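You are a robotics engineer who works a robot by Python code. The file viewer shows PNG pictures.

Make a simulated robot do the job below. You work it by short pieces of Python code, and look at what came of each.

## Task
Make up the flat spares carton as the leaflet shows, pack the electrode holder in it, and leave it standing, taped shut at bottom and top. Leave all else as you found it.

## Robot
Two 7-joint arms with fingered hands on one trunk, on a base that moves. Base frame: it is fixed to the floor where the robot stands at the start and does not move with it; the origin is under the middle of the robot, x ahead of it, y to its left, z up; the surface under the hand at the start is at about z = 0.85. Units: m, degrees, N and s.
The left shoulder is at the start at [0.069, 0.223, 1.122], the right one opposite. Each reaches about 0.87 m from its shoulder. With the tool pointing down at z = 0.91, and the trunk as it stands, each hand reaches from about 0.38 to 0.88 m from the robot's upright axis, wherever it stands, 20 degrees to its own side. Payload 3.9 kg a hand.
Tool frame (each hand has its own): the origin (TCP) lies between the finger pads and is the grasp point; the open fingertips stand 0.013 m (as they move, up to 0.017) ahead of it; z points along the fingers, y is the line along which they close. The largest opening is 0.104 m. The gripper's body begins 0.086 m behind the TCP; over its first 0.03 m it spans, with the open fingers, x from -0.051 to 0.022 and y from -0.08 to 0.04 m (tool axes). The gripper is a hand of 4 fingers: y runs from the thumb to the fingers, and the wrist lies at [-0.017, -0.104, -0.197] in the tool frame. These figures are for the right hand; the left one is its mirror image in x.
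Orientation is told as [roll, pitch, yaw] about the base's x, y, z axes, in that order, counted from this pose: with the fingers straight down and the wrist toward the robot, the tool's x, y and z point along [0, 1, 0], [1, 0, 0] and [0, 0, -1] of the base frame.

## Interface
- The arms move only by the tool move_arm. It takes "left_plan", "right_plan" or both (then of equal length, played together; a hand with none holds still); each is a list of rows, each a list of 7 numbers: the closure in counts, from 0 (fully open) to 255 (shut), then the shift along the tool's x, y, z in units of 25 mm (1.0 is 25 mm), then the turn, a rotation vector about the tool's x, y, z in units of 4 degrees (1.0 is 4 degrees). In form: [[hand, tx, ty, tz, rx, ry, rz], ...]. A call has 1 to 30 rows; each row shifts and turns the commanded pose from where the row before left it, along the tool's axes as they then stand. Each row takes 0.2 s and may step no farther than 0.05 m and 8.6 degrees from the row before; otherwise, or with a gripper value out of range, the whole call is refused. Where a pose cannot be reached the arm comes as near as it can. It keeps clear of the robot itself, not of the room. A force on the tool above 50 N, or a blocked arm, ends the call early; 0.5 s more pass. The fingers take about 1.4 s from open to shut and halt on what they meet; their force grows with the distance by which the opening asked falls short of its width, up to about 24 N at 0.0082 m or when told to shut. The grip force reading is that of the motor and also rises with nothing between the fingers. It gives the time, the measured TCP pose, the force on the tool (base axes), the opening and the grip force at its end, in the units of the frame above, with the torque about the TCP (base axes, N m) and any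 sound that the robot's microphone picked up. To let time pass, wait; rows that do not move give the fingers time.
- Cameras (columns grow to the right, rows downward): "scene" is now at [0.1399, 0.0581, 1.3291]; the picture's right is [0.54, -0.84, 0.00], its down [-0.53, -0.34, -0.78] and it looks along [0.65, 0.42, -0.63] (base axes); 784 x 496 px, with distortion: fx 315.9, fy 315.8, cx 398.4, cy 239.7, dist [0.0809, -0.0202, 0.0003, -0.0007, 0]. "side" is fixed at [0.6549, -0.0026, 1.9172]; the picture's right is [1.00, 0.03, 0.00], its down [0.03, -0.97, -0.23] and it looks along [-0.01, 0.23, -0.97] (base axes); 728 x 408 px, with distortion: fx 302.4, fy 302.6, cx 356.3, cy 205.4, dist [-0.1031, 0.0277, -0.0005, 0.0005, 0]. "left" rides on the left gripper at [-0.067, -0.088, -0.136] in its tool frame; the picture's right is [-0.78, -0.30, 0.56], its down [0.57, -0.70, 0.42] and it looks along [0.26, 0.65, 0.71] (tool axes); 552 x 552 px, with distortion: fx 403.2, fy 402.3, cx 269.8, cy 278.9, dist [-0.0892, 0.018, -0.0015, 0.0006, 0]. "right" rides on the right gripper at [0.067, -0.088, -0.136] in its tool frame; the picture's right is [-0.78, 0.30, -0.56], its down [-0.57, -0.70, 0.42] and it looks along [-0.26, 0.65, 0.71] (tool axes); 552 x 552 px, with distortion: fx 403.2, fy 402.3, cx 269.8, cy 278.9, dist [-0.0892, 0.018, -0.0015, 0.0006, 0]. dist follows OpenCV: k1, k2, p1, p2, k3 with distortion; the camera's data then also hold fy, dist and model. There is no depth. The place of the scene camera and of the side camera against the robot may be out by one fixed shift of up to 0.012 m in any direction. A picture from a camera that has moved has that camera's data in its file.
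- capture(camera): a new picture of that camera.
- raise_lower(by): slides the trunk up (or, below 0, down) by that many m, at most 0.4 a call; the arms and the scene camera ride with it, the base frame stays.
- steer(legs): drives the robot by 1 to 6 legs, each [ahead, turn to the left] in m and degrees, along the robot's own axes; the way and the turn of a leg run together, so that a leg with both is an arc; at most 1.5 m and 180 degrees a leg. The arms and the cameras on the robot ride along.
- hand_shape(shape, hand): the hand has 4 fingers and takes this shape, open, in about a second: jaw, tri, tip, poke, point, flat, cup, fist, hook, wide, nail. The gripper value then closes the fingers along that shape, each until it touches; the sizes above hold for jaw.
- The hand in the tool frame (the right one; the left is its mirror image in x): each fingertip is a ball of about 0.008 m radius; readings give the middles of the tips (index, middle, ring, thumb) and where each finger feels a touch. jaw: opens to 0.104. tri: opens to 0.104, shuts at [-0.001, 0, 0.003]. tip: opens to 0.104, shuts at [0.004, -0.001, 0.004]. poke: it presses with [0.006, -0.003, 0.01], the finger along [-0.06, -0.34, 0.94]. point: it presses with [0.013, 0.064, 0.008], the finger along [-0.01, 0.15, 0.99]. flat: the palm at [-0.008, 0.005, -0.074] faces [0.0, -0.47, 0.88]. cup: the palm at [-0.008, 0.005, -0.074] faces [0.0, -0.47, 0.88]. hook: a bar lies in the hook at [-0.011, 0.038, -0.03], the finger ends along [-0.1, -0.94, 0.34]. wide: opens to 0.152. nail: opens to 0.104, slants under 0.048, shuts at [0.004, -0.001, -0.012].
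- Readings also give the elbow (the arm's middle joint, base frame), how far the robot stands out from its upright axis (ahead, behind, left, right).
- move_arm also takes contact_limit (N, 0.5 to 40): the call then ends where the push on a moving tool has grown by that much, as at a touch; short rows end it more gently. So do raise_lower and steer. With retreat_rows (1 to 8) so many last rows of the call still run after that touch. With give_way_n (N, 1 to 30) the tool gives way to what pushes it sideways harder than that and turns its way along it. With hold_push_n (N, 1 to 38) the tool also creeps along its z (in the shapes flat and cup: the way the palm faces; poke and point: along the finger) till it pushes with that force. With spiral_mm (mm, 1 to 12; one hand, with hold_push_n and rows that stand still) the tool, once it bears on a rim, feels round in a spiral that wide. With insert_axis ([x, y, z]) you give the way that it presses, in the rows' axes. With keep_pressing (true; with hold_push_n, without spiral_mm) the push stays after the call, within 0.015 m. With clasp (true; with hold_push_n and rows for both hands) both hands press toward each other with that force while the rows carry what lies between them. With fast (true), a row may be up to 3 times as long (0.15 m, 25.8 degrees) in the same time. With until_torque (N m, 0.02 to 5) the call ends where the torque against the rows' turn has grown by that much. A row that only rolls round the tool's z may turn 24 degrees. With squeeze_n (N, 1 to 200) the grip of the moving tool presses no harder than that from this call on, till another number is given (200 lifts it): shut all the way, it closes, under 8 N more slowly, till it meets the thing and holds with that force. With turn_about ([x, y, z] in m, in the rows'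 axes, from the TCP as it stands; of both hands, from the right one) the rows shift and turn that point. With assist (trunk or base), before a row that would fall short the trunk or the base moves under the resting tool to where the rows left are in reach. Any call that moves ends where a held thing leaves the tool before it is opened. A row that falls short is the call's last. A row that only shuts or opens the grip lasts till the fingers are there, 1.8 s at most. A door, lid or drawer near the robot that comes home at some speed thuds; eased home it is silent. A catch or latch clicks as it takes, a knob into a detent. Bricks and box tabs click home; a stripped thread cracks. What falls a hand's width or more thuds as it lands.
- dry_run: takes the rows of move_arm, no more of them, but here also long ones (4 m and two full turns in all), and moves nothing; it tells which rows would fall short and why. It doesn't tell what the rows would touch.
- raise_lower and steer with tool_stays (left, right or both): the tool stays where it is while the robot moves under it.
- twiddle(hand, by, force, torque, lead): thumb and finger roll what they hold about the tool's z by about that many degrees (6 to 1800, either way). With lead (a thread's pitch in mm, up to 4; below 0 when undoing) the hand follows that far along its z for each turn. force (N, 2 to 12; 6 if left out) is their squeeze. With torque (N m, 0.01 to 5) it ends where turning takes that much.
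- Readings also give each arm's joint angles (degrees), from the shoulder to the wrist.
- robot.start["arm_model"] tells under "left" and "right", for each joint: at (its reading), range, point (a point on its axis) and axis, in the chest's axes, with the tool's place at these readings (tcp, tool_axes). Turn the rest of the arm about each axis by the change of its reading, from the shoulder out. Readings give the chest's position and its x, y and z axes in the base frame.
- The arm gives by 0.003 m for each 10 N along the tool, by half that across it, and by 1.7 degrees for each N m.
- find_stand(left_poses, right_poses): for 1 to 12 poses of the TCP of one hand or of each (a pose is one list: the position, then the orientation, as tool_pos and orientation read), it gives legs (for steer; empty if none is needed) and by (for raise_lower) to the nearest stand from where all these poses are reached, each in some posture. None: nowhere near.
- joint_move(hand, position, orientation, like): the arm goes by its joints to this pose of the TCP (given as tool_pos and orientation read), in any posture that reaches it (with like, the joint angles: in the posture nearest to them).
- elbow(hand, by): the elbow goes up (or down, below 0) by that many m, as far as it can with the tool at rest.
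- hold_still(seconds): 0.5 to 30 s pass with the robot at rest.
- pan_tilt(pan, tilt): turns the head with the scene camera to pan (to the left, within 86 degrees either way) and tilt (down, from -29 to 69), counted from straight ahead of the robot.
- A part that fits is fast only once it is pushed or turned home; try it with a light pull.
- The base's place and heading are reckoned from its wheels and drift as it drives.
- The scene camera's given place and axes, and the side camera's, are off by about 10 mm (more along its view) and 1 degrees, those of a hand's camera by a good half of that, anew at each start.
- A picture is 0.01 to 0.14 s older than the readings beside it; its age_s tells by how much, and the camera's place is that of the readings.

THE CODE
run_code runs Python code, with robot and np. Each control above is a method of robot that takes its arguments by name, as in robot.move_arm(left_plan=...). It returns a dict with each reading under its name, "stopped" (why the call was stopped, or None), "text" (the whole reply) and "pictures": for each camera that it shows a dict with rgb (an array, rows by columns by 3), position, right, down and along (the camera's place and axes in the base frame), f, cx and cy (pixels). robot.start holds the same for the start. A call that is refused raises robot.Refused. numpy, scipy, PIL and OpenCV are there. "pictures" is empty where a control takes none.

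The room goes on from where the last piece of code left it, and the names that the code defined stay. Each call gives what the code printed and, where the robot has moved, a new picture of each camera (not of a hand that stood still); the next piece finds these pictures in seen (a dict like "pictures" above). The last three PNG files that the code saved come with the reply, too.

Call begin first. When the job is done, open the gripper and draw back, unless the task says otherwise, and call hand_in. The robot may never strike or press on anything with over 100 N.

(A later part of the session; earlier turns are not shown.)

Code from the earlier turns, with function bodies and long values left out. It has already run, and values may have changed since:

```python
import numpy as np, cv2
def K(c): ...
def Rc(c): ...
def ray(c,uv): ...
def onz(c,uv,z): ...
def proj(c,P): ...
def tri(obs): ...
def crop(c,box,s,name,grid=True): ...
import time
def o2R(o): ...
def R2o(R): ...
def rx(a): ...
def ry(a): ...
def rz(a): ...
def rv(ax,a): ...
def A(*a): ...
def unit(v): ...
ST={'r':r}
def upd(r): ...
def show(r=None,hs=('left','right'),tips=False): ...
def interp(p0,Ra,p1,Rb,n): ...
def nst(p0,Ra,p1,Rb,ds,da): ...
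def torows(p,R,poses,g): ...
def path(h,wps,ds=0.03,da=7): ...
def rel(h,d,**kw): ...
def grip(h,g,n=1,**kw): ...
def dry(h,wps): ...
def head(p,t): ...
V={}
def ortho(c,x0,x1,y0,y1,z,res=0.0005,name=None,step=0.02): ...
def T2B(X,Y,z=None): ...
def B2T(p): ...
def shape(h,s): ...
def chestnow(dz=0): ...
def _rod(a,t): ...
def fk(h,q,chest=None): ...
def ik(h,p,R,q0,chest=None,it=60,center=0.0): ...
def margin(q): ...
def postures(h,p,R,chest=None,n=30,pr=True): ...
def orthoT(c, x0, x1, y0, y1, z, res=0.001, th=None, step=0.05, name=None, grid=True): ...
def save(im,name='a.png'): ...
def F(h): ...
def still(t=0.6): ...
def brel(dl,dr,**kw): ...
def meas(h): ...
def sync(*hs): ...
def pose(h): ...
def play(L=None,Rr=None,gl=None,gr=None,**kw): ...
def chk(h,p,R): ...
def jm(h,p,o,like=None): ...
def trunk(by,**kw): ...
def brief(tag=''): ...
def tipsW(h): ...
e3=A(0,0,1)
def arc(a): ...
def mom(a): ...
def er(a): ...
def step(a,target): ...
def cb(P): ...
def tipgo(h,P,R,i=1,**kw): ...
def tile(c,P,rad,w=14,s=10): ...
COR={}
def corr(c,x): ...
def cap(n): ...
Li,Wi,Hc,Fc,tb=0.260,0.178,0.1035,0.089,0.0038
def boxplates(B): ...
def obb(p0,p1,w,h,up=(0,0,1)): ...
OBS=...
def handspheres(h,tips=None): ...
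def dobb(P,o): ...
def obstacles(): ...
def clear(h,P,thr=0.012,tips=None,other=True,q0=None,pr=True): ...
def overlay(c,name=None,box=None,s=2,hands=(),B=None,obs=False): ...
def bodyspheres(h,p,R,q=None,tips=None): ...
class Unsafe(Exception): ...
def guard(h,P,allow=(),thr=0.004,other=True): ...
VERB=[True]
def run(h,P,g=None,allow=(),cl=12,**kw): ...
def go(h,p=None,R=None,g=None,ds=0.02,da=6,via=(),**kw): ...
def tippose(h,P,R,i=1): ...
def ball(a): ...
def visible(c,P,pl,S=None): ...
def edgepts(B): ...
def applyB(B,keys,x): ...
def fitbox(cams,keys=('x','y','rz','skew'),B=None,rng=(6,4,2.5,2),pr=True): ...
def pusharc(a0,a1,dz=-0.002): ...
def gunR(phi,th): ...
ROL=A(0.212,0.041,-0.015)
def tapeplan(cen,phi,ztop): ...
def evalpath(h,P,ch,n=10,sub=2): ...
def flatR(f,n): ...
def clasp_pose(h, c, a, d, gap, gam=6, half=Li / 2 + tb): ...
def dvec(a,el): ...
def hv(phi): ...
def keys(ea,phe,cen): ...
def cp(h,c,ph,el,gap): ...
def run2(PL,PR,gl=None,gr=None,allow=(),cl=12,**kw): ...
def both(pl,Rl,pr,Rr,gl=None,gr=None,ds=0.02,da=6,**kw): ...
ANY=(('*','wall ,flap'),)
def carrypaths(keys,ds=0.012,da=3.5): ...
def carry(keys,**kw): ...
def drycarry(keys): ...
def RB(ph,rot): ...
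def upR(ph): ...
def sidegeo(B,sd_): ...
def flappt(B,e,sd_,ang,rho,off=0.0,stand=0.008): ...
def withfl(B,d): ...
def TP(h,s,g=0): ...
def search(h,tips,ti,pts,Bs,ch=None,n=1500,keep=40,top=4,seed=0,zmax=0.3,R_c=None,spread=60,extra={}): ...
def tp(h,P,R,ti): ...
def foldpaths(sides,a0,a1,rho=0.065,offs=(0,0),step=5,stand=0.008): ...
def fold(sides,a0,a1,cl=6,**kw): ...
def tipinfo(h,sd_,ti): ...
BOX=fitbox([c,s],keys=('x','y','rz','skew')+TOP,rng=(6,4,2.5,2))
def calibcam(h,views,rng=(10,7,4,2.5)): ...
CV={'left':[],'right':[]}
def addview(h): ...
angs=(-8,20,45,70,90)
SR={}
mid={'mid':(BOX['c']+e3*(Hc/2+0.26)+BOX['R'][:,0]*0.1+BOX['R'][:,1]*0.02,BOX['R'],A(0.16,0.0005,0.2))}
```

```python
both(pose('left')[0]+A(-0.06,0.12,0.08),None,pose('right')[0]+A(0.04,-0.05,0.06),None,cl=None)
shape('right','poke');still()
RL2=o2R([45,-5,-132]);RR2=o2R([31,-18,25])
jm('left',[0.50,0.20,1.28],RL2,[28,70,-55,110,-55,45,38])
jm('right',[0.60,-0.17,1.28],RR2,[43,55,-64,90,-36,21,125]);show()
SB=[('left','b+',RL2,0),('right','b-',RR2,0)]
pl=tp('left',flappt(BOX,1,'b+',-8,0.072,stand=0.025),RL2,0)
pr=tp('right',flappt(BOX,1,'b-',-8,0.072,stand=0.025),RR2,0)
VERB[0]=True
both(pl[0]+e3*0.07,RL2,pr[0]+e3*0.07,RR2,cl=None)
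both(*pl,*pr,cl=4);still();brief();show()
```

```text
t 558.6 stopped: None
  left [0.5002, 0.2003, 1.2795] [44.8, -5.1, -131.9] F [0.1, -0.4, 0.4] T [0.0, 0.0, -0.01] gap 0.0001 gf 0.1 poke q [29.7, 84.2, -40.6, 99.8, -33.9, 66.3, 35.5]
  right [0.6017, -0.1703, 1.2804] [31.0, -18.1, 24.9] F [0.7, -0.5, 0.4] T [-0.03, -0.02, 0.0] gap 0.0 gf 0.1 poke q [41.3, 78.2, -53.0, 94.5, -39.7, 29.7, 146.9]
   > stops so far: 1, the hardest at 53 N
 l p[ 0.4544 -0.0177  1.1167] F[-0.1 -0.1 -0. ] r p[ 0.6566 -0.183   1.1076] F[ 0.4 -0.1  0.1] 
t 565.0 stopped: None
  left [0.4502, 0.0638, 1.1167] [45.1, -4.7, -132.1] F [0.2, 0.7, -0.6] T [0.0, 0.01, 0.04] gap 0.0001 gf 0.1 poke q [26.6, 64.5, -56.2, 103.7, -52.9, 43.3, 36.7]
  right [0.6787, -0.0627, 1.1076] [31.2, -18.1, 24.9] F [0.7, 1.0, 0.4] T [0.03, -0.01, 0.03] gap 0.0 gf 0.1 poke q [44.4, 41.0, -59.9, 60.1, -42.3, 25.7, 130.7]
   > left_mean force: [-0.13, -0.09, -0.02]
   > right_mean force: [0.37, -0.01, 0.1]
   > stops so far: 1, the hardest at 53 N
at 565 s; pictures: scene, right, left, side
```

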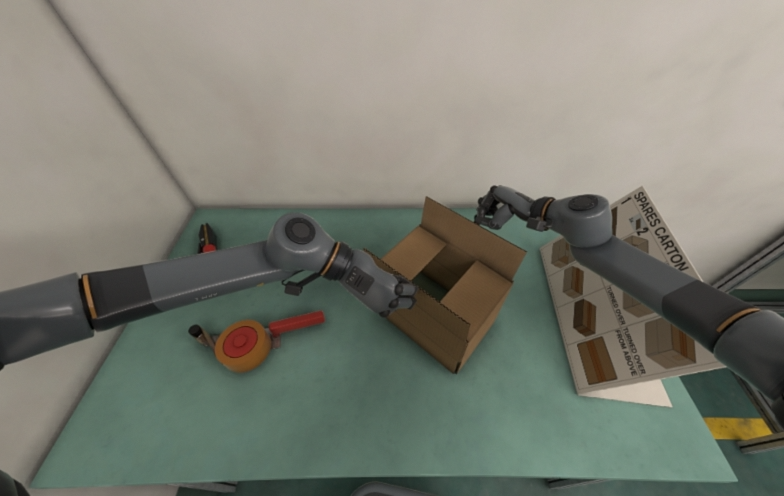

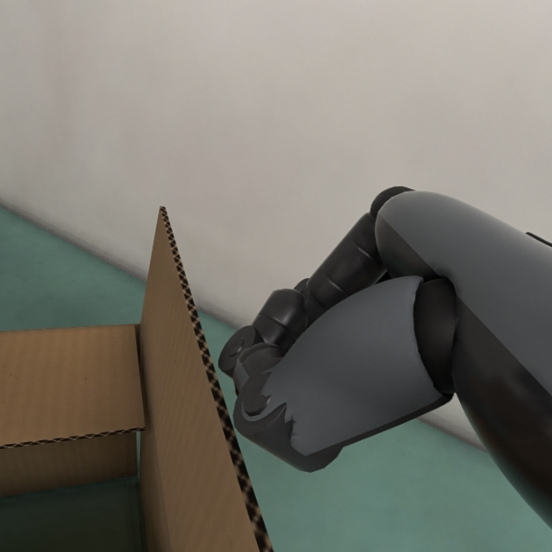

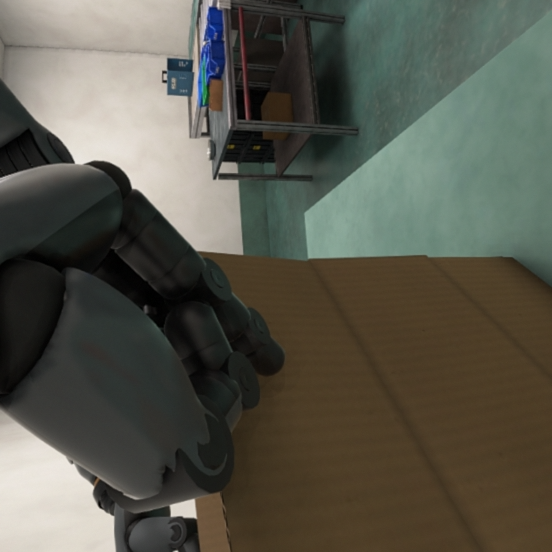

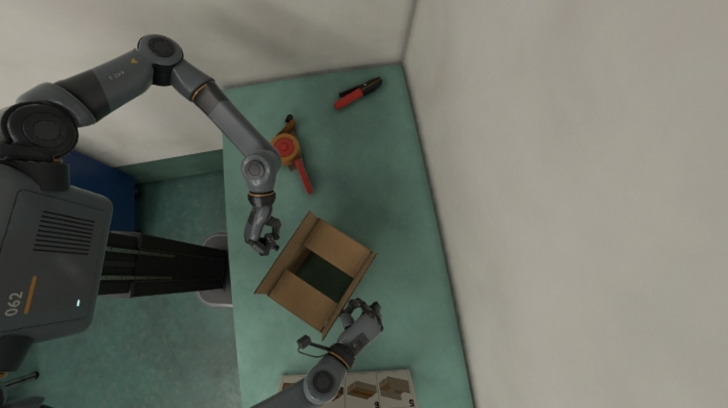

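```python
VERB[0]=False
for a0_,a1_ in ((-8,15),(15,35),(35,60),(60,80),(80,88),(88,92)):
    if fold(SB,a0_,a1_,rho=0.068,cl=12)['stopped']: break
c=cap('scene');s=cap('side');B=fitbox([c,s],keys=('x','y','rz','skew'),rng=(6,4,2.5,2));show(tips=True)
```

```text
15 F [array([-0.5,  4.1, -0.1]), array([-0.1, -4.5, -0.3])] None
35 F [array([0.8, 5.1, 1.4]), array([-1.8, -4.2,  2.9])] None
60 F [array([0.3, 5. , 4.4]), array([ 2.3, -3.9,  3.7])] None
80 F [array([-1. ,  2.6,  4.7]), array([ 0.2, -2.5,  3.3])] None
88 F [array([1.6, 1.2, 4.7]), array([-1.6, -0.2,  3.5])] None
92 F [array([0.7, 1.6, 4.5]), array([-0.3, -0.5,  2.9])] None
box c [ 0.5542 -0.1084  0.9907] skew 0.7 a [0.663 0.749 0.   ] c [0. 0. 1.] n [113, 113] med 0.67 {}
t 578.2 stopped: None
  left [0.5382, 0.0014, 1.0613] [45.2, -4.7, -132.0] F [-0.7, 1.7, 4.2] T [0.07, -0.01, 0.0] gap 0.0001 gf 0.0 poke q [37.8, 42.4, -62.0, 75.2, -53.0, 47.0, 31.9]
    tips [[-0.0058, -0.0086, -0.0004], [0.0115, -0.0029, -0.0463], [0.0297, -0.0077, -0.0542], [-0.007, -0.0025, -0.0398]]
  right [0.5747, -0.0196, 1.0527] [31.2, -18.2, 25.0] F [0.5, -1.2, 3.5] T [0.05, -0.01, -0.02] gap 0.0 gf 0.0 poke q [31.3, 44.0, -61.3, 78.8, -49.8, 11.7, 132.5]
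    tips [[0.007, 0.0035, 0.0043], [-0.0112, -0.0036, -0.0462], [-0.0296, -0.007, -0.0543], [0.0066, -0.0031, -0.0397]]
   > left_mean force: [-0.99, 1.41, 4.46]
   > left_touch: [[-0.0098, -0.008, 0.0083], -, -, -]
   > right_mean force: [0.27, -0.53, 2.94]
   > right_touch: [[0.0033, 0.0054, 0.0109], -, -, -]
   > stops so far: 1, the hardest at 53 N
at 578 s; pictures: scene, right, left, side
```

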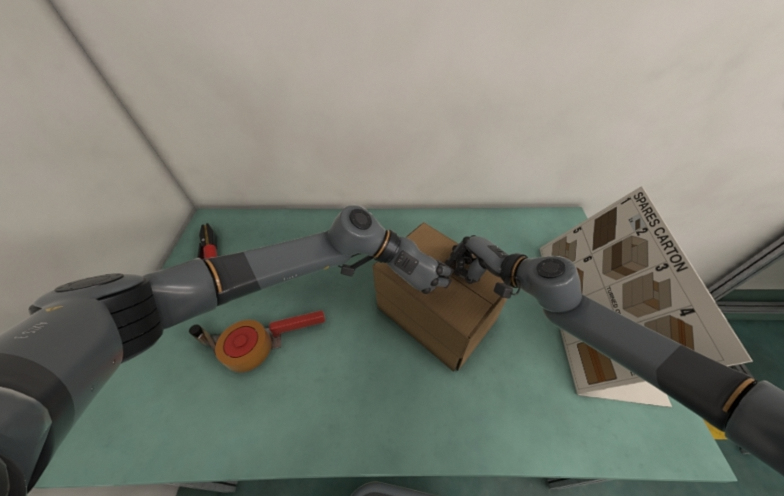

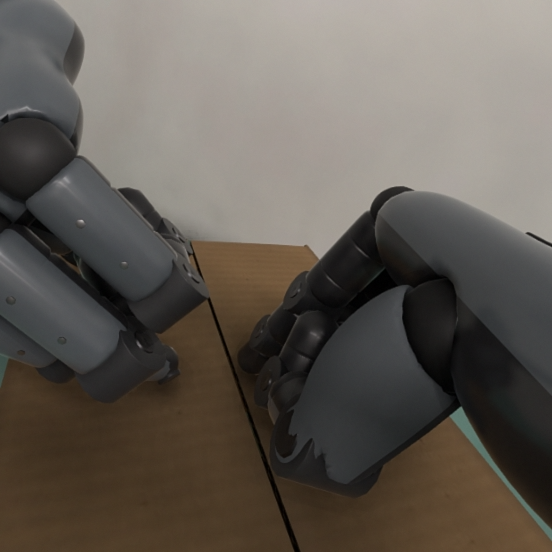

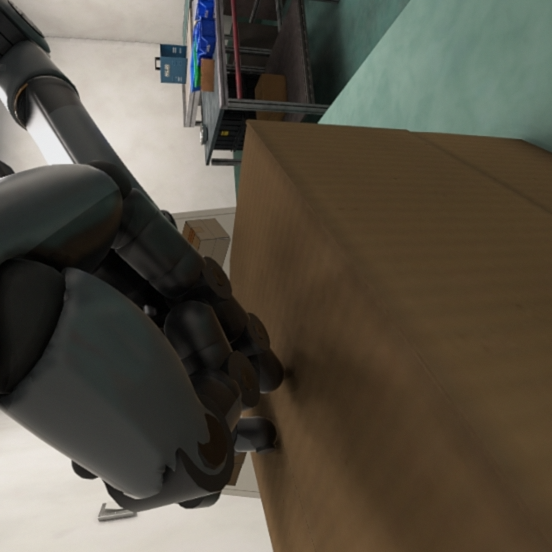

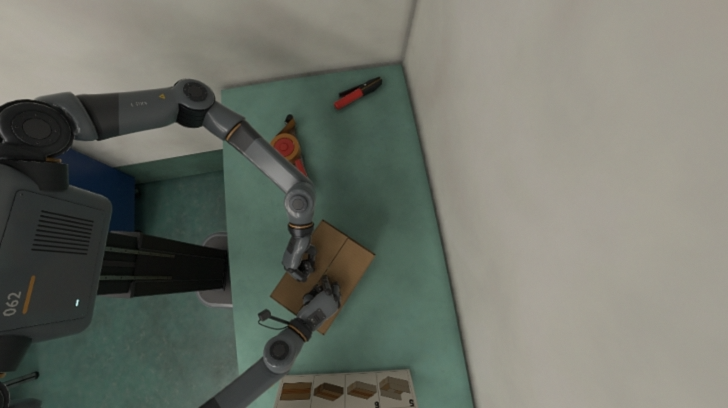

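```python
BOX=B
print(tipinfo('left','b+',0),tipinfo('right','b-',0))
for i in range(4):
    both(pose('left')[0]-e3*0.002,None,pose('right')[0]-e3*0.002,None,allow=ANY,cl=None);still()
    print([np.round(F(h)@BOX['R'],1) for h in('left','right')],tipsW('left')[0][2],tipsW('right')[0][2])
    if max(F('left')[2],F('right')[2])>8: break
OFB=(tipinfo('left','b+',0)[0],tipinfo('right','b-',0)[0])
for a0_,a1_ in ((92,85),(85,75),(75,65),(65,55),(55,40)):
    if fold(SB,a0_,a1_,rho=0.064,offs=OFB,cl=12)['stopped']: break
both(pose('left')[0]+e3*0.04+BOX['R'][:,1]*0.04,None,pose('right')[0]+e3*0.04-BOX['R'][:,1]*0.04,None,allow=ANY,cl=5)
BOX['fl'][1,'b+']=BOX['fl'][1,'b-']=60
c=cap('scene');s=cap('side');BOX=fitbox([c,s,cap('right')],keys=('x','y','rz','skew',(1,'b+'),(1,'b-')),rng=(8,6,4,2.5,2));overlay(c,'a.png',(320,170,580,410),4)
```

```text
(np.float64(0.0018882192056525774), np.float64(0.060679545297943435), np.float64(76.39393127688214)) (np.float64(0.0033799804119784014), np.float64(0.07992792354885135), np.float64(81.91307108752854))
[array([1.2, 0.9, 3.8]), array([-0.6, -0.4,  3. ])] 1.0537290174301963 1.0531597756534414
[array([0.9, 1. , 6.2]), array([-0.7, -1.3,  4.3])] 1.0528825172338134 1.0503597756534413
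!! left err 0.0068 0.6
[array([ 1.1,  0.2, 10.8]), array([-0.4,  0.1,  7.4])] 1.0534307559486338 1.0501929809387727
85 F [array([-0.9,  0.3,  1.9]), array([0.1, 0.3, 1.8])] None
75 F [array([0. , 0.6, 1.2]), array([-0.1,  0.2,  0.5])] None
65 F [array([-0.1,  0.3,  0.3]), array([ 0. ,  0.1, -0.2])] None
55 F [array([-0.1,  0.1, -0. ]), array([ 0.3,  0.2, -0.2])] None
40 F [array([ 0.1,  0. , -0.2]), array([ 0.3, -0.2,  0.3])] None
box c [ 0.5549 -0.1089  0.9907] skew 0.4 a [0.665 0.747 0.   ] c [0. 0. 1.] n [191, 167, 58] med 0.30 {(1, 'b+'): np.float64(67.0), (1, 'b-'): np.float64(66.3)}
at 594 s; pictures: scene, right, left, side, a.png
```

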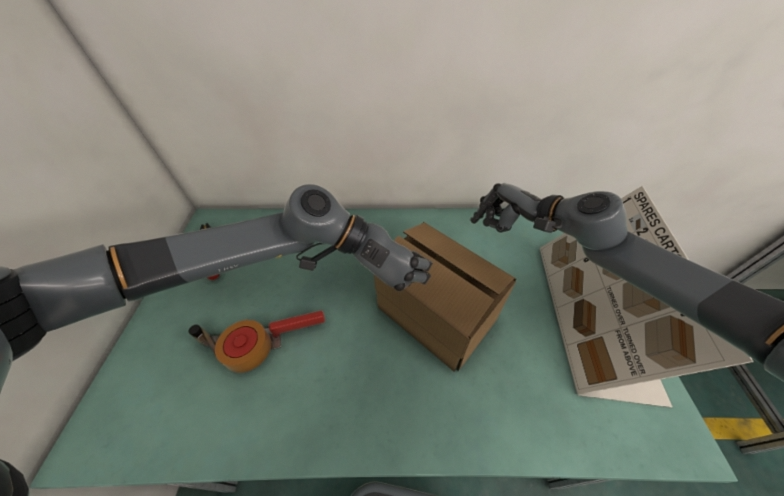

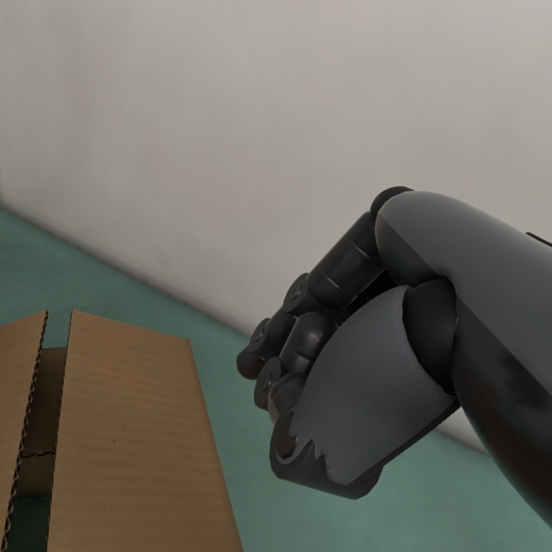

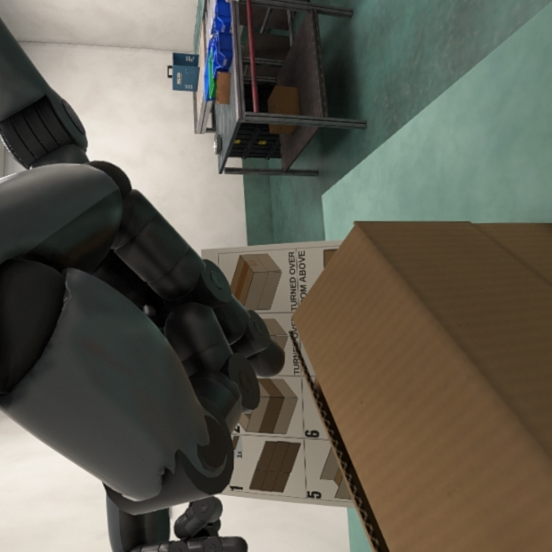

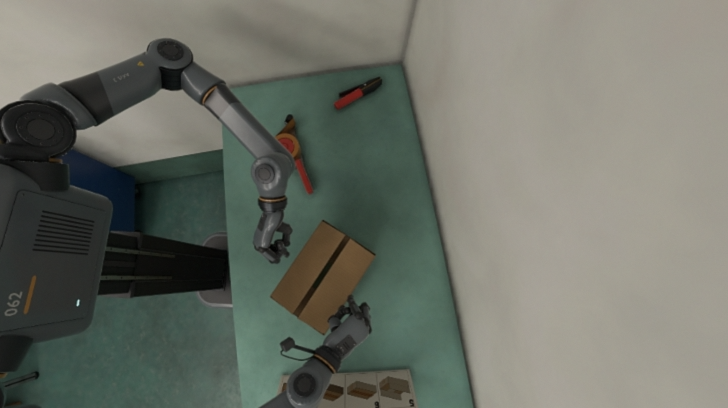

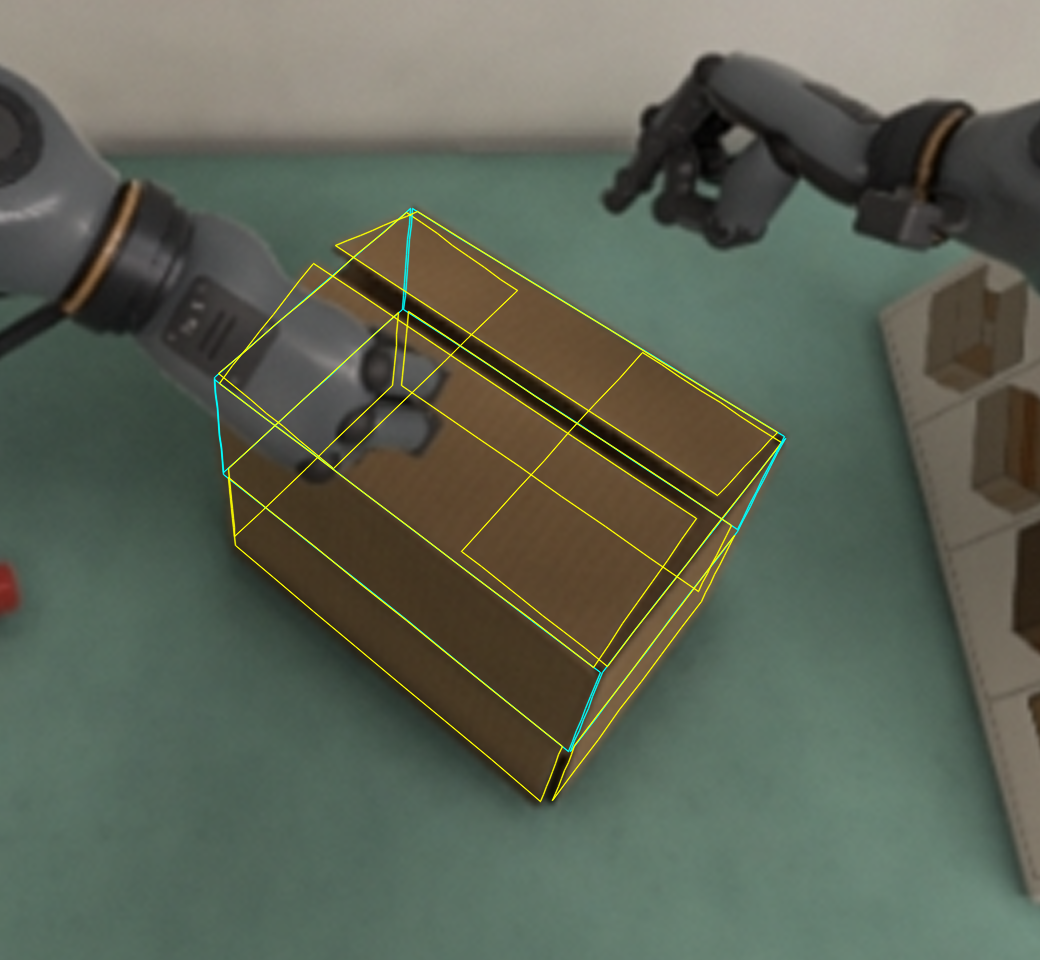

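```python
addview('right');addview('left')
for h in CV: COR[h]=calibcam(h,CV[h])
both(pose('left')[0]+A(0.0,0.12,0.12),None,pose('right')[0]+A(-0.08,-0.10,0.10),None,cl=None)
shape('left','jaw')
o=postures('left',[0.445,0.355,0.88],[0,0,25])
o=postures('left',[0.445,0.355,1.15],[0,0,25])
```

```text
left [ 0.0105  0.0009  0.0079 -0.0019  0.0148 -0.0011] [83, 50] 1.137504207570211
right [ 0.0024  0.001  -0.0034 -0.0136 -0.0035  0.0028] [169, 54] 1.145370741355138
   [-12.  38. -29.  91. -11. -44.  73.] m53 elbow [0.03 0.39 1.22]
   [  4.  59. -58.  93. -10. -44. 104.] m51 elbow [0.1  0.46 1.29]
   [-16.  15.  -9.  91. -13. -43.  44.] m38 elbow [0.01 0.29 1.18]
   [   2.  103.  -20.  125. -129.   54. -102.] m19 elbow [0.1  0.51 1.51]
   [  39.  107.  -60.  127. -130.   51.  -98.] m17 elbow [0.11 0.5  1.53]
   [-11.  14.   2. 133.  -1. -89.  27.] m11 elbow [0.04 0.29 1.17]
   [-41. 122.   2. 135.  25. -44. 117.] m9 elbow [0.13 0.48 1.58]
   [-19.  76. -10. 137.  24. -70.  77.] m7 elbow [0.04 0.5  1.38]
   [-10. 102. -25. 138.  26. -56.  99.] m6 elbow [0.09 0.51 1.5 ]
at 597 s; pictures: scene, right, left, side
```

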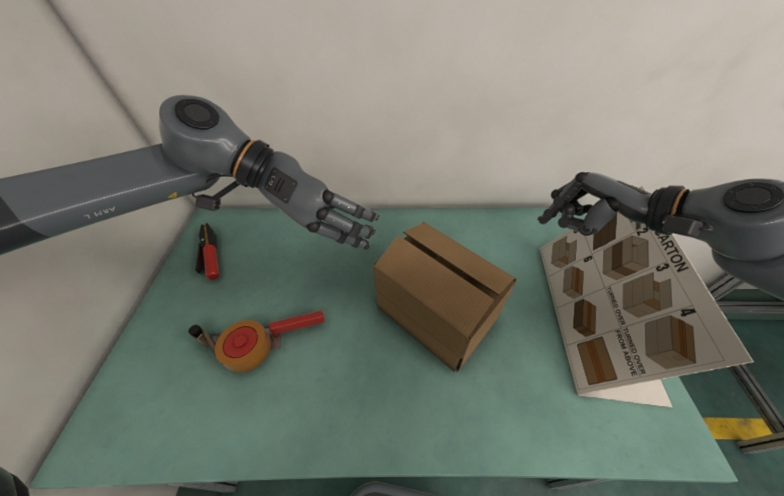

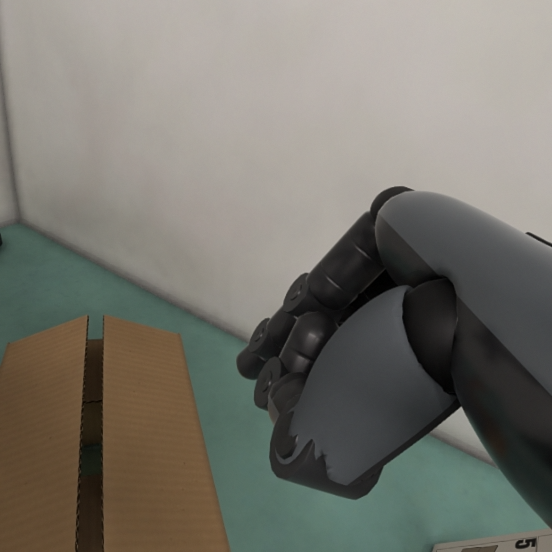

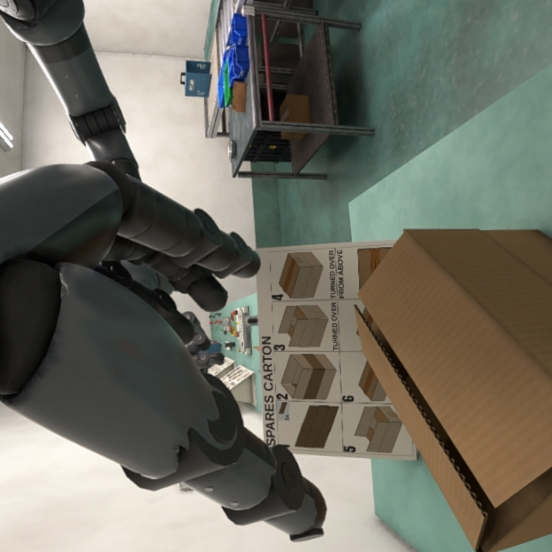

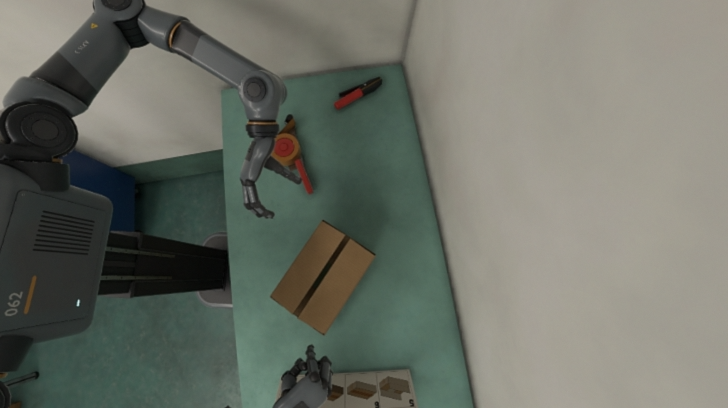

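```python
PH=np.degrees(np.arctan2(BOX['R'][1,0],BOX['R'][0,0]));print(PH,BOX['c'])
def evalall(h,P,ch,n=20,sub=3,q0s=None,detail=False):
    for q0 in (q0s or [o[0] for o in postures(h,*P[0],chest=ch,n=n,pr=False)[:6]]):
        q=q0;rows=[]
        for a_,b_ in zip(P[:-1],P[1:]):
            mm=99;ee=0
            for p,R in interp(*a_,*b_,sub):
                q,e,pts=ik(h,p,R,q,ch,it=24,center=0.3);mm=min(mm,margin(q));ee=max(ee,e)
            rows.append(int(mm-ee*1e4))
            if detail: print('     ',np.round(q),np.round(pts[3],2),np.round(pts[5],2))
        print(np.round(q0),rows,np.round(q))
pick=[(A(0.445,0.355,0.885),o2R([0,0,25])),(A(0.47,0.30,1.15),o2R([-40,0,0])),(A(0.5,0.15,1.35),gunR(PH,65))]
TPn=tapeplan(BOX['c'][:2],PH,1.046)
for zc in (1.36,1.46):
    print(zc);evalall('left',pick+[(TPn[0][0]+e3*0.15,TPn[0][1])]+TPn,(A(0,0,zc),np.eye(3)))
```

```text
58.60922381609233 [ 0.5655 -0.0079  0.9907]
1.36
[-19.  17.  -7. 111.  -7. -59.  38.] [12, -205, 5, 3, 6, 9, 13, 17, 20, 18, 15] [  7.  -6. -12. 103. -37. -34. 132.]
[-14.  54. -29. 112.  -0. -56.  76.] [12, -205, 5, 3, 6, 9, 13, 17, 20, 18, 15] [  7.  -6. -12. 103. -37. -34. 132.]
[ 13.  79. -67. 114.   1. -51. 109.] [11, -1410, 2, 3, 6, 9, 13, 17, 20, 18, 15] [  7.  -6. -12. 103. -37. -34. 132.]
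[  16.   80.  -52.  110. -157.   50.  -93.] [-1, -835, 0, 21, 25, 18, 10, 14, 20, -135, -66] [ 121.   30. -145.  107. -164.   68.   79.]
1.46
[-12.  38. -30.  91. -11. -44.  73.] [22, -419, -26, 16, 18, 7, -689, -864, -962, -1751, -63] [ 18.  37. -32. 104. 151.  46.  -6.]
[  4.  59. -58.  92.  -9. -44. 104.] [25, -1, 8, -845, -439, 1, 10, 16, 19, 13, 2] [  3. -19.  -1.  88. -51. -12. 135.]
[-16.  15.  -9.  90. -13. -43.  44.] [21, -1, 8, -845, -439, 1, 10, 16, 19, 13, 2] [  3. -19.  -1.  88. -51. -12. 135.]
at 597 s; pictures: none, as the robot has not moved
```

```python
def tapeplan(cen,phi,ztop):
    t=rz(phi)@A(1,0,0);c=A(cen[0],cen[1],ztop);h=Li/2+tb+0.012
    W=[(c-t*h-e3*0.05,72),(c-t*h+e3*0.012,65),(c+e3*0.012,55),(c+t*h+e3*0.012,42),(c+t*h-e3*0.07,42),(c+t*(h+0.02)-e3*0.07,70)]
    return [(p-gunR(phi,th)@ROL,gunR(phi,th)) for p,th in W]
seeds=[[-10,20,-20,110,-30,-30,110],[60,60,-95,105,-30,-70,-130],[0,45,-30,110,-110,20,-120],[0,40,-20,110,70,-20,40]]
def evalseeds(h,P,ch,seeds):
    out=[]
    for q0 in seeds:
        q=ik(h,*P[0],q0,ch,it=60,center=0.4)[0];qs=q;mm=99;ee=0
        for p,R in P:
            q,e,pts=ik(h,p,R,q,ch,it=30,center=0.4);mm=min(mm,margin(q));ee=max(ee,e)
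        out.append((int(max(-99,mm-ee*1e4)),np.round(qs).astype(int).tolist(),np.round(q).astype(int).tolist()))
    return out
t0=time.time()
for zc in (1.3,1.44):
  for phi in (40,58,75):
    for cen in ((0.565,0),(0.63,0),(0.5,0.15),(0.58,0.15),(0.45,0.3),(0.53,0.3)):
        o=evalseeds('left',tapeplan(cen,phi,1.046),(A(0,0,zc),np.eye(3)),seeds);b_=max(o)
        print(zc,phi,cen,[x[0] for x in o],b_[1:] if b_[0]>12 else '')
print(time.time()-t0)
```

```text
1.3 40 (0.565, 0) [14, 2, -99, 14] ([-4, -7, -55, 124, -49, -57, 136], [23, 5, -8, 102, 5, -44, 111])
1.3 40 (0.63, 0) [15, 13, -99, 15] ([7, -7, -45, 116, -41, -56, 137], [34, 5, -5, 85, 8, -39, 108])
1.3 40 (0.5, 0.15) [-99, -99, -99, -99] 
1.3 40 (0.58, 0.15) [-1, -99, -1, -1] 
1.3 40 (0.45, 0.3) [-99, -99, -99, -99] 
1.3 40 (0.53, 0.3) [-99, -99, -33, -99] 
1.3 58 (0.565, 0) [7, 12, -99, 7] 
1.3 58 (0.63, 0) [8, 22, -99, 8] ([111, 25, -115, 114, 26, -93, -119], [82, 64, -104, 100, -7, -53, -132])
1.3 58 (0.5, 0.15) [0, -99, -99, 0] 
1.3 58 (0.58, 0.15) [11, -1, -99, 11] 
1.3 58 (0.45, 0.3) [-99, -99, -99, -99] 
1.3 58 (0.53, 0.3) [-99, -99, -99, -99] 
1.3 75 (0.565, 0) [0, -41, -41, 0] 
1.3 75 (0.63, 0) [-20, 20, -99, -20] ([119, 9, -117, 96, 51, -95, -115], [81, 64, -102, 112, 2, -79, -134])
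1.3 75 (0.5, 0.15) [3, -99, -99, 3] 
1.3 75 (0.58, 0.15) [10, -1, -99, 10] 
1.3 75 (0.45, 0.3) [-99, -99, -99, -99] 
1.3 75 (0.53, 0.3) [2, -99, -99, 2] 
1.44 40 (0.565, 0) [11, 16, -99, 11] ([64, 34, -108, 116, -28, -88, -139], [57, 55, -89, 80, -47, -33, -115])
1.44 40 (0.63, 0) [8, 21, -99, 8] ([70, 35, -108, 108, -23, -79, -134], [52, 43, -72, 60, -60, -18, -113])
1.44 40 (0.5, 0.15) [-1, -1, 0, -1] 
1.44 40 (0.58, 0.15) [8, 8, 5, 8] 
1.44 40 (0.45, 0.3) [-99, -1, -1, -99] 
1.44 40 (0.53, 0.3) [-1, 7, 7, -1] 
1.44 58 (0.565, 0) [-99, 8, -99, -99] 
1.44 58 (0.63, 0) [-99, 18, -99, -99] ([74, 19, -107, 95, -5, -95, -131], [62, 52, -97, 82, -25, -52, -124])
1.44 58 (0.5, 0.15) [-29, 3, -99, -29] 
1.44 58 (0.58, 0.15) [7, 12, -99, 7] 
1.44 58 (0.45, 0.3) [-99, -99, -99, -99] 
1.44 58 (0.53, 0.3) [1, 0, 2, 1] 
1.44 75 (0.565, 0) [-99, 0, 0, -99] 
1.44 75 (0.63, 0) [-99, 11, 9, -99] 
1.44 75 (0.5, 0.15) [-99, 1, -99, -99] 
1.44 75 (0.58, 0.15) [-99, 5, -99, -99] 
1.44 75 (0.45, 0.3) [-99, -1, -99, -99] 
1.44 75 (0.53, 0.3) [0, 5, -99, 0] 
15.242011785507202
at 597 s; pictures: none, as the robot has not moved
```

```python
both(pose('left')[0]+A(0.0,0.05,0.08),None,pose('right')[0]+A(0,0,0.10),None,cl=None)
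print(pose('left')[0],pose('right')[0])
trunk(-0.13);print(ST['r']['chest position'])
postures('left',[0.445,0.355,0.885],[0,0,25],n=60);print();o=postures('left',[0.445,0.355,1.15],[0,0,25],n=60)
```

```text
[0.4853 0.2136 1.346 ] [ 0.572  -0.1636  1.3374]
[0.0014, -0.0006, 1.3281]
   [-19.  17.  -6. 116.  -6. -64.  36.] m28 elbow [-0.    0.3   1.06]
   [-15.  59. -28. 118.   3. -59.  77.] m26 elbow [0.03 0.46 1.17]
   [ 16.  85. -69. 120.   4. -51. 110.] m24 elbow [0.12 0.51 1.28]
   [  10.   82.  -41.  114. -153.   52.  -97.] m11 elbow [0.12 0.5  1.28]
   [ 96. -20. 145. 113. -23. -48. -87.] m2 elbow [0.33 0.06 1.3 ]

   [ -29.   92.   34.  125. -113.   72. -122.] m19 elbow [0.05 0.51 1.36]
   [  32.  125.  -38.  129. -100.   49. -113.] m15 elbow [0.06 0.47 1.48]
   [137. -19. 139. 129. -71. -52. -64.] m4 elbow [0.27 0.02 1.47]
   [  20.   -7.   17.  136.  -20. -113.   -2.] m2 elbow [0.2  0.19 1.07]
   [-10.  65.  10. 144.  41. -93.  62.] m0 elbow [0.06 0.49 1.21]
at 603 s; pictures: scene, right, left, side
```

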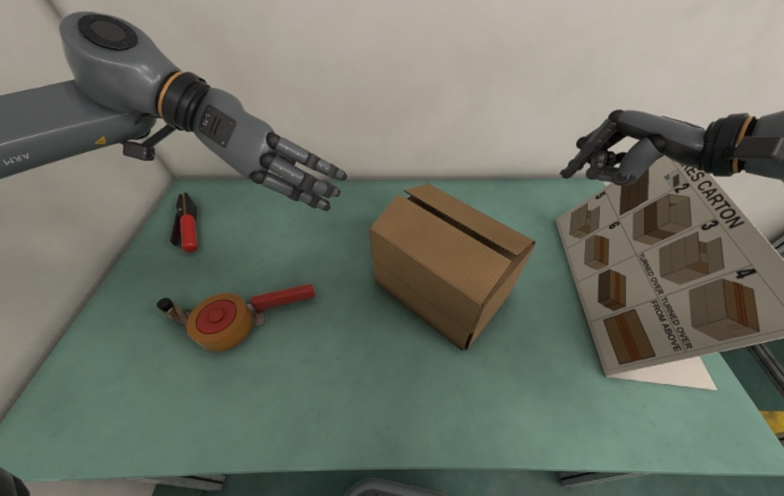

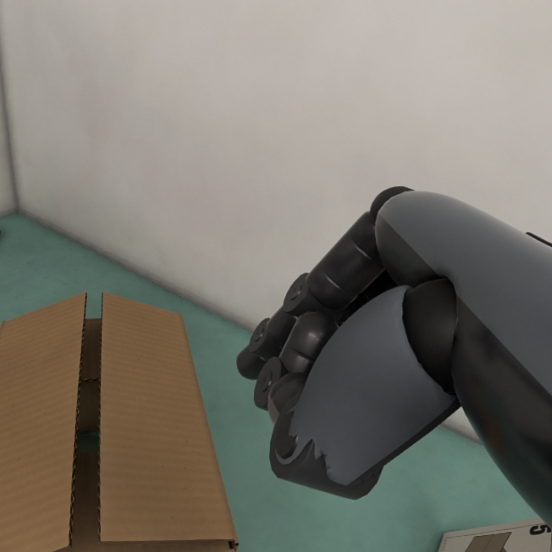

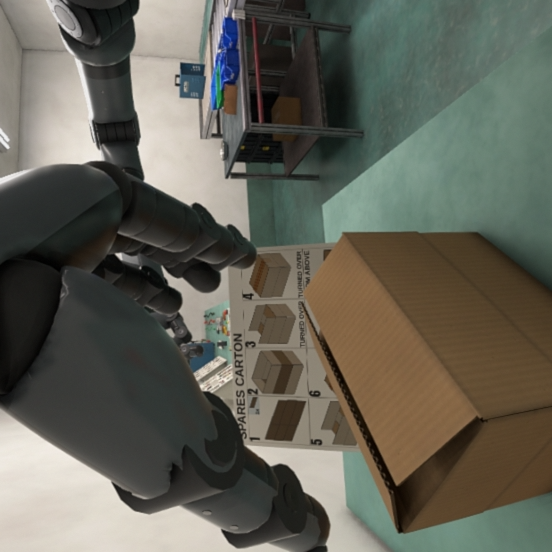

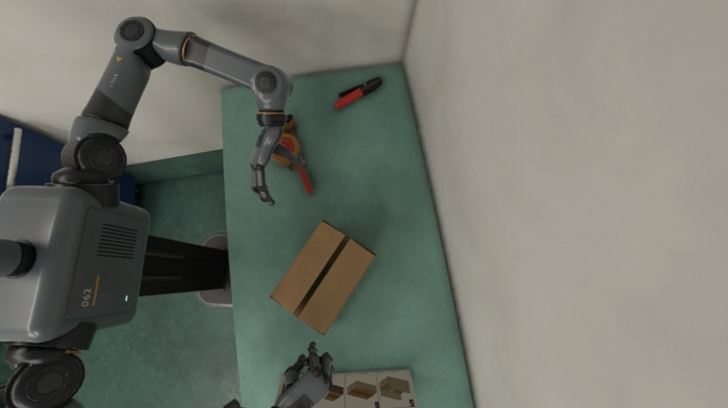

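```python
jm('left',[0.46,0.36,1.16],[0,0,25],[20,105,-35,125,-115,55,-110]);show(hs=['left'])
go('left',[0.445,0.37,1.02],[0,0,25],cl=None);still();V['h1']=cap('left')
go('left',[0.445,0.355,0.945],[0,0,25],cl=8);still();V['h2']=cap('left');show(hs=['left'])
a_=ortho(V['h1'],0.34,0.54,0.22,0.46,0.905,0.0004);b_=ortho(V['h2'],0.34,0.54,0.22,0.46,0.905,0.0004);c_=ortho(cap('scene'),0.34,0.54,0.22,0.46,0.905,0.0004)
save(np.hstack([a_,b_,c_]))
```

```text
t 608.7 stopped: None
  left [0.46, 0.3592, 1.1599] [-0.1, 0.1, 24.8] F [-0.7, -0.5, -0.1] T [0.0, -0.02, 0.0] gap 0.0951 gf 0.0 jaw q [25.2, 124.6, -29.6, 124.4, -96.7, 49.6, -116.7]
   > stops so far: 1, the hardest at 53 N
t 616.4 stopped: None
  left [0.4459, 0.3563, 0.945] [-0.2, 0.1, 24.9] F [0.4, 1.3, -0.8] T [-0.03, -0.01, 0.02] gap 0.0951 gf 0.1 jaw q [12.6, 92.4, -39.0, 120.3, -142.5, 52.9, -98.0]
   > left_mean force: [-0.27, 0.12, -0.09]
   > right_mean force: [-0.04, 0.06, -0.14]
   > stops so far: 1, the hardest at 53 N
at 617 s; pictures: scene, left, side, a.png
```

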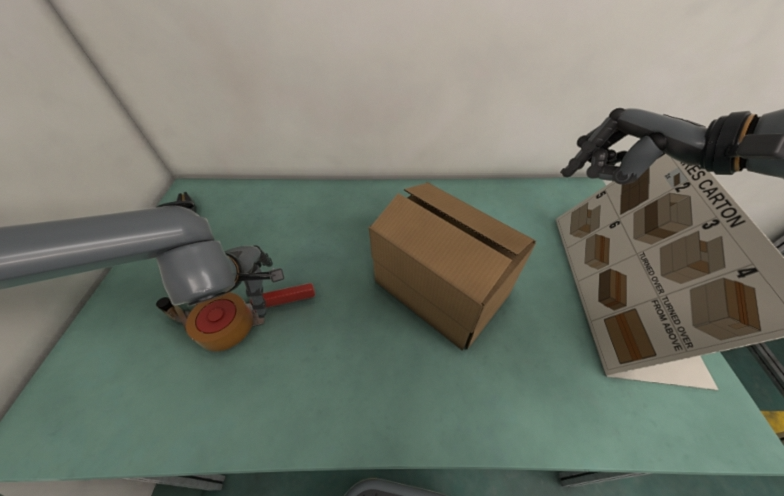

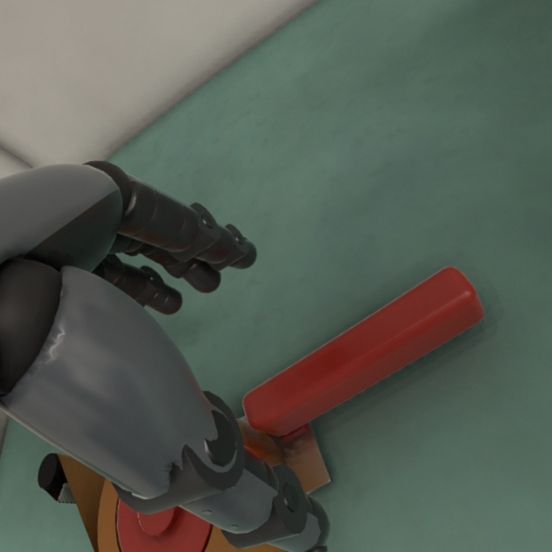

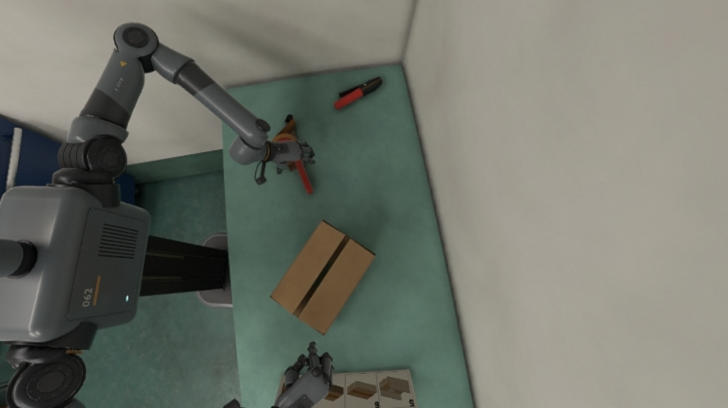

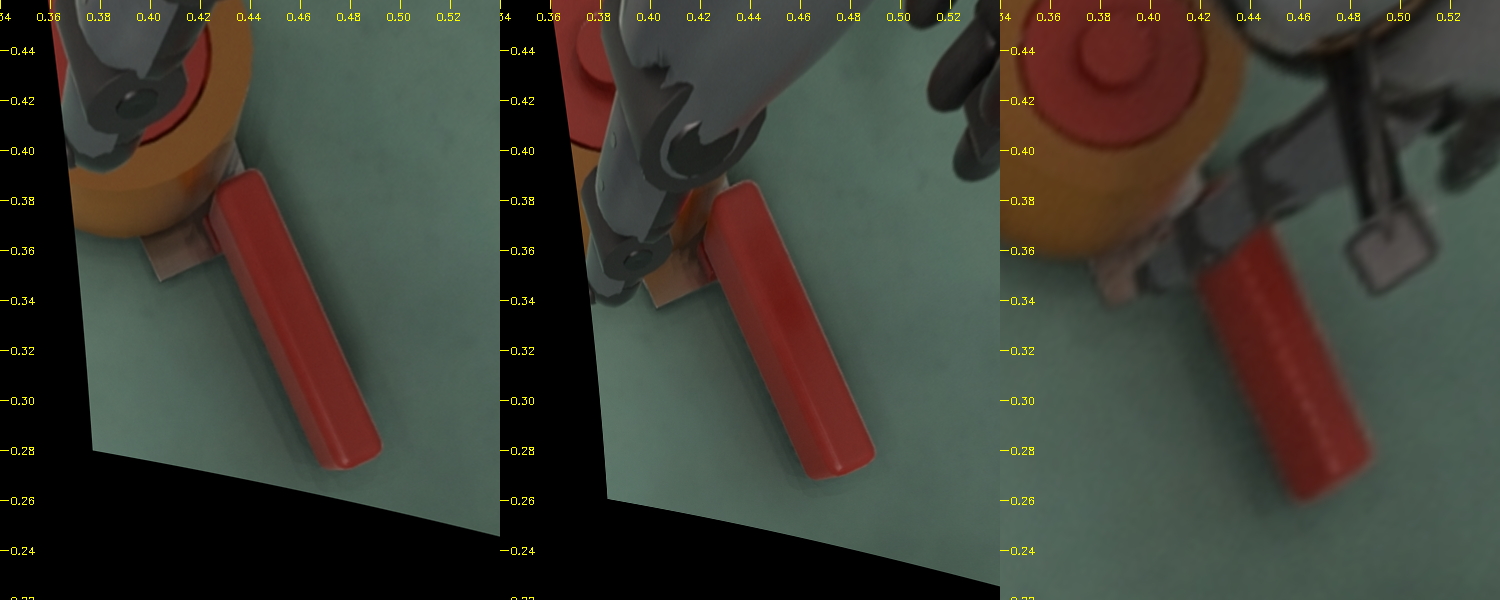

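```python
GP=A(0.4495,0.351,0.885);GR=o2R([0,0,23.8])
GUNOK=(('tip,finger,thumb,palm','gun'),)
go('left',GP+e3*0.045,GR,g=100,allow=GUNOK,cl=5);grip('left',100)
go('left',GP,GR,allow=GUNOK,cl=4,ds=0.008);still();show(hs=['left'],tips=True)
grip('left',255,squeeze_n=200);still(1.0);show(hs=['left'],tips=True)
```

```text
t 623.5 stopped: None
  left [0.449, 0.3528, 0.8853] [0.2, 0.1, 24.0] F [-0.4, 0.1, -0.5] T [-0.04, -0.01, -0.03] gap 0.0636 gf 0.0 jaw q [12.0, 82.2, -43.1, 113.3, -151.9, 51.9, -98.4]
    tips [[-0.0093, 0.0402, 0.0043], [0.0104, 0.0393, 0.0043], [0.0325, 0.0397, -0.0004], [-0.0009, -0.0411, 0.0025]]
   > left_mean force: [-0.3, 0.15, -0.38]
   > right_mean force: [0.03, 0.19, 0.17]
   > stops so far: 1, the hardest at 53 N
t 627.2 stopped: None
  left [0.4488, 0.3529, 0.8847] [0.2, 0.0, 24.0] F [1.0, -0.5, -0.4] T [0.09, -0.03, -0.05] gap 0.0208 gf 23.7 jaw q [11.9, 82.2, -43.1, 113.4, -152.2, 51.9, -98.3]
    tips [[-0.0094, 0.022, 0.0026], [0.0108, 0.022, 0.0028], [0.0311, 0.0216, -0.0002], [-0.0002, -0.0112, 0.0019]]
   > left_mean force: [0.19, -0.16, 0.02]
   > left_touch: [[-0.0093, 0.0172, 0.0035], [0.0108, 0.0175, 0.0031], [0.0314, 0.0165, -0.0004], [0.0008, -0.0047, 0.0023]]
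   > right_mean force: [-0.07, -0.02, -0.18]
   > stops so far: 1, the hardest at 53 N
at 627 s; pictures: scene, left, side
```

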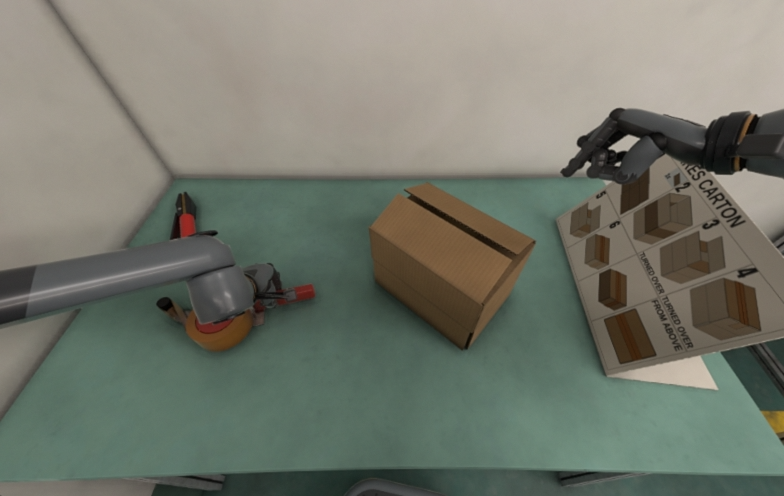

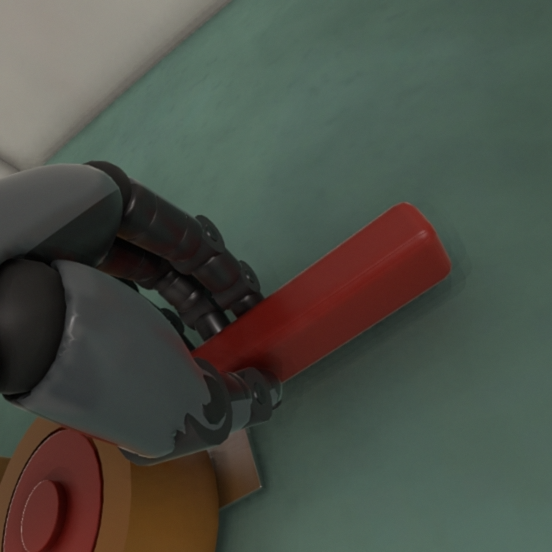

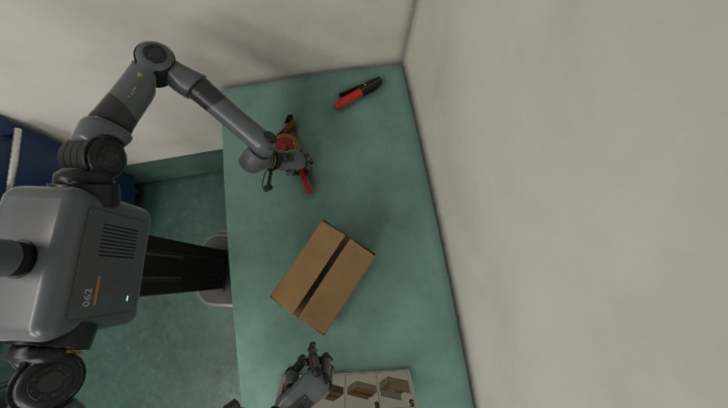

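```python
GUN0=dict(pose=pose('left'),meas=meas('left'),l=cap('left'),s=cap('scene'),sd=cap('side'))
GOBS={k:OBS.pop(k) for k in list(OBS) if k.startswith('gun')}
def Tq(h): return np.array(ST['r'][h+'_torque'])
for i in range(4):
    rel('left',e3*0.006,ds=0.003,cl=None,allow=(('*','table'),));still(0.8)
    R=meas('left')[1];print(F('left'),np.round(Tq('left')@R,2),ST['r']['left_fingertips'])
l2=cap('left');save(np.hstack([GUN0['l']['rgb'],l2['rgb']]))
```

```text
[-0.45  1.17 -2.77] [-0.1  -0.03  0.01] [[-0.0094, 0.022, 0.0026], [0.0108, 0.022, 0.0028], [0.0311, 0.0216, -0.0002], [-0.0002, -0.0112, 0.0019]]
[-0.35  0.66 -2.91] [-0.09 -0.13  0.01] [[-0.009, 0.0205, 0.003], [0.0108, 0.022, 0.0028], [0.0309, 0.0214, 0.0005], [-0.0002, -0.0112, 0.0019]]
[-0.06  0.11 -3.31] [-0.1  -0.15  0.05] [[-0.009, 0.0205, 0.003], [0.0108, 0.022, 0.0028], [0.0309, 0.0214, 0.0005], [-0.0002, -0.0112, 0.0019]]
[ 0.08 -0.36 -3.03] [-0.11 -0.22  0.01] [[-0.009, 0.0205, 0.003], [0.0108, 0.022, 0.0028], [0.0311, 0.0205, 0.0011], [-0.0002, -0.0112, 0.0019]]
at 634 s; pictures: scene, left, side, a.png
```

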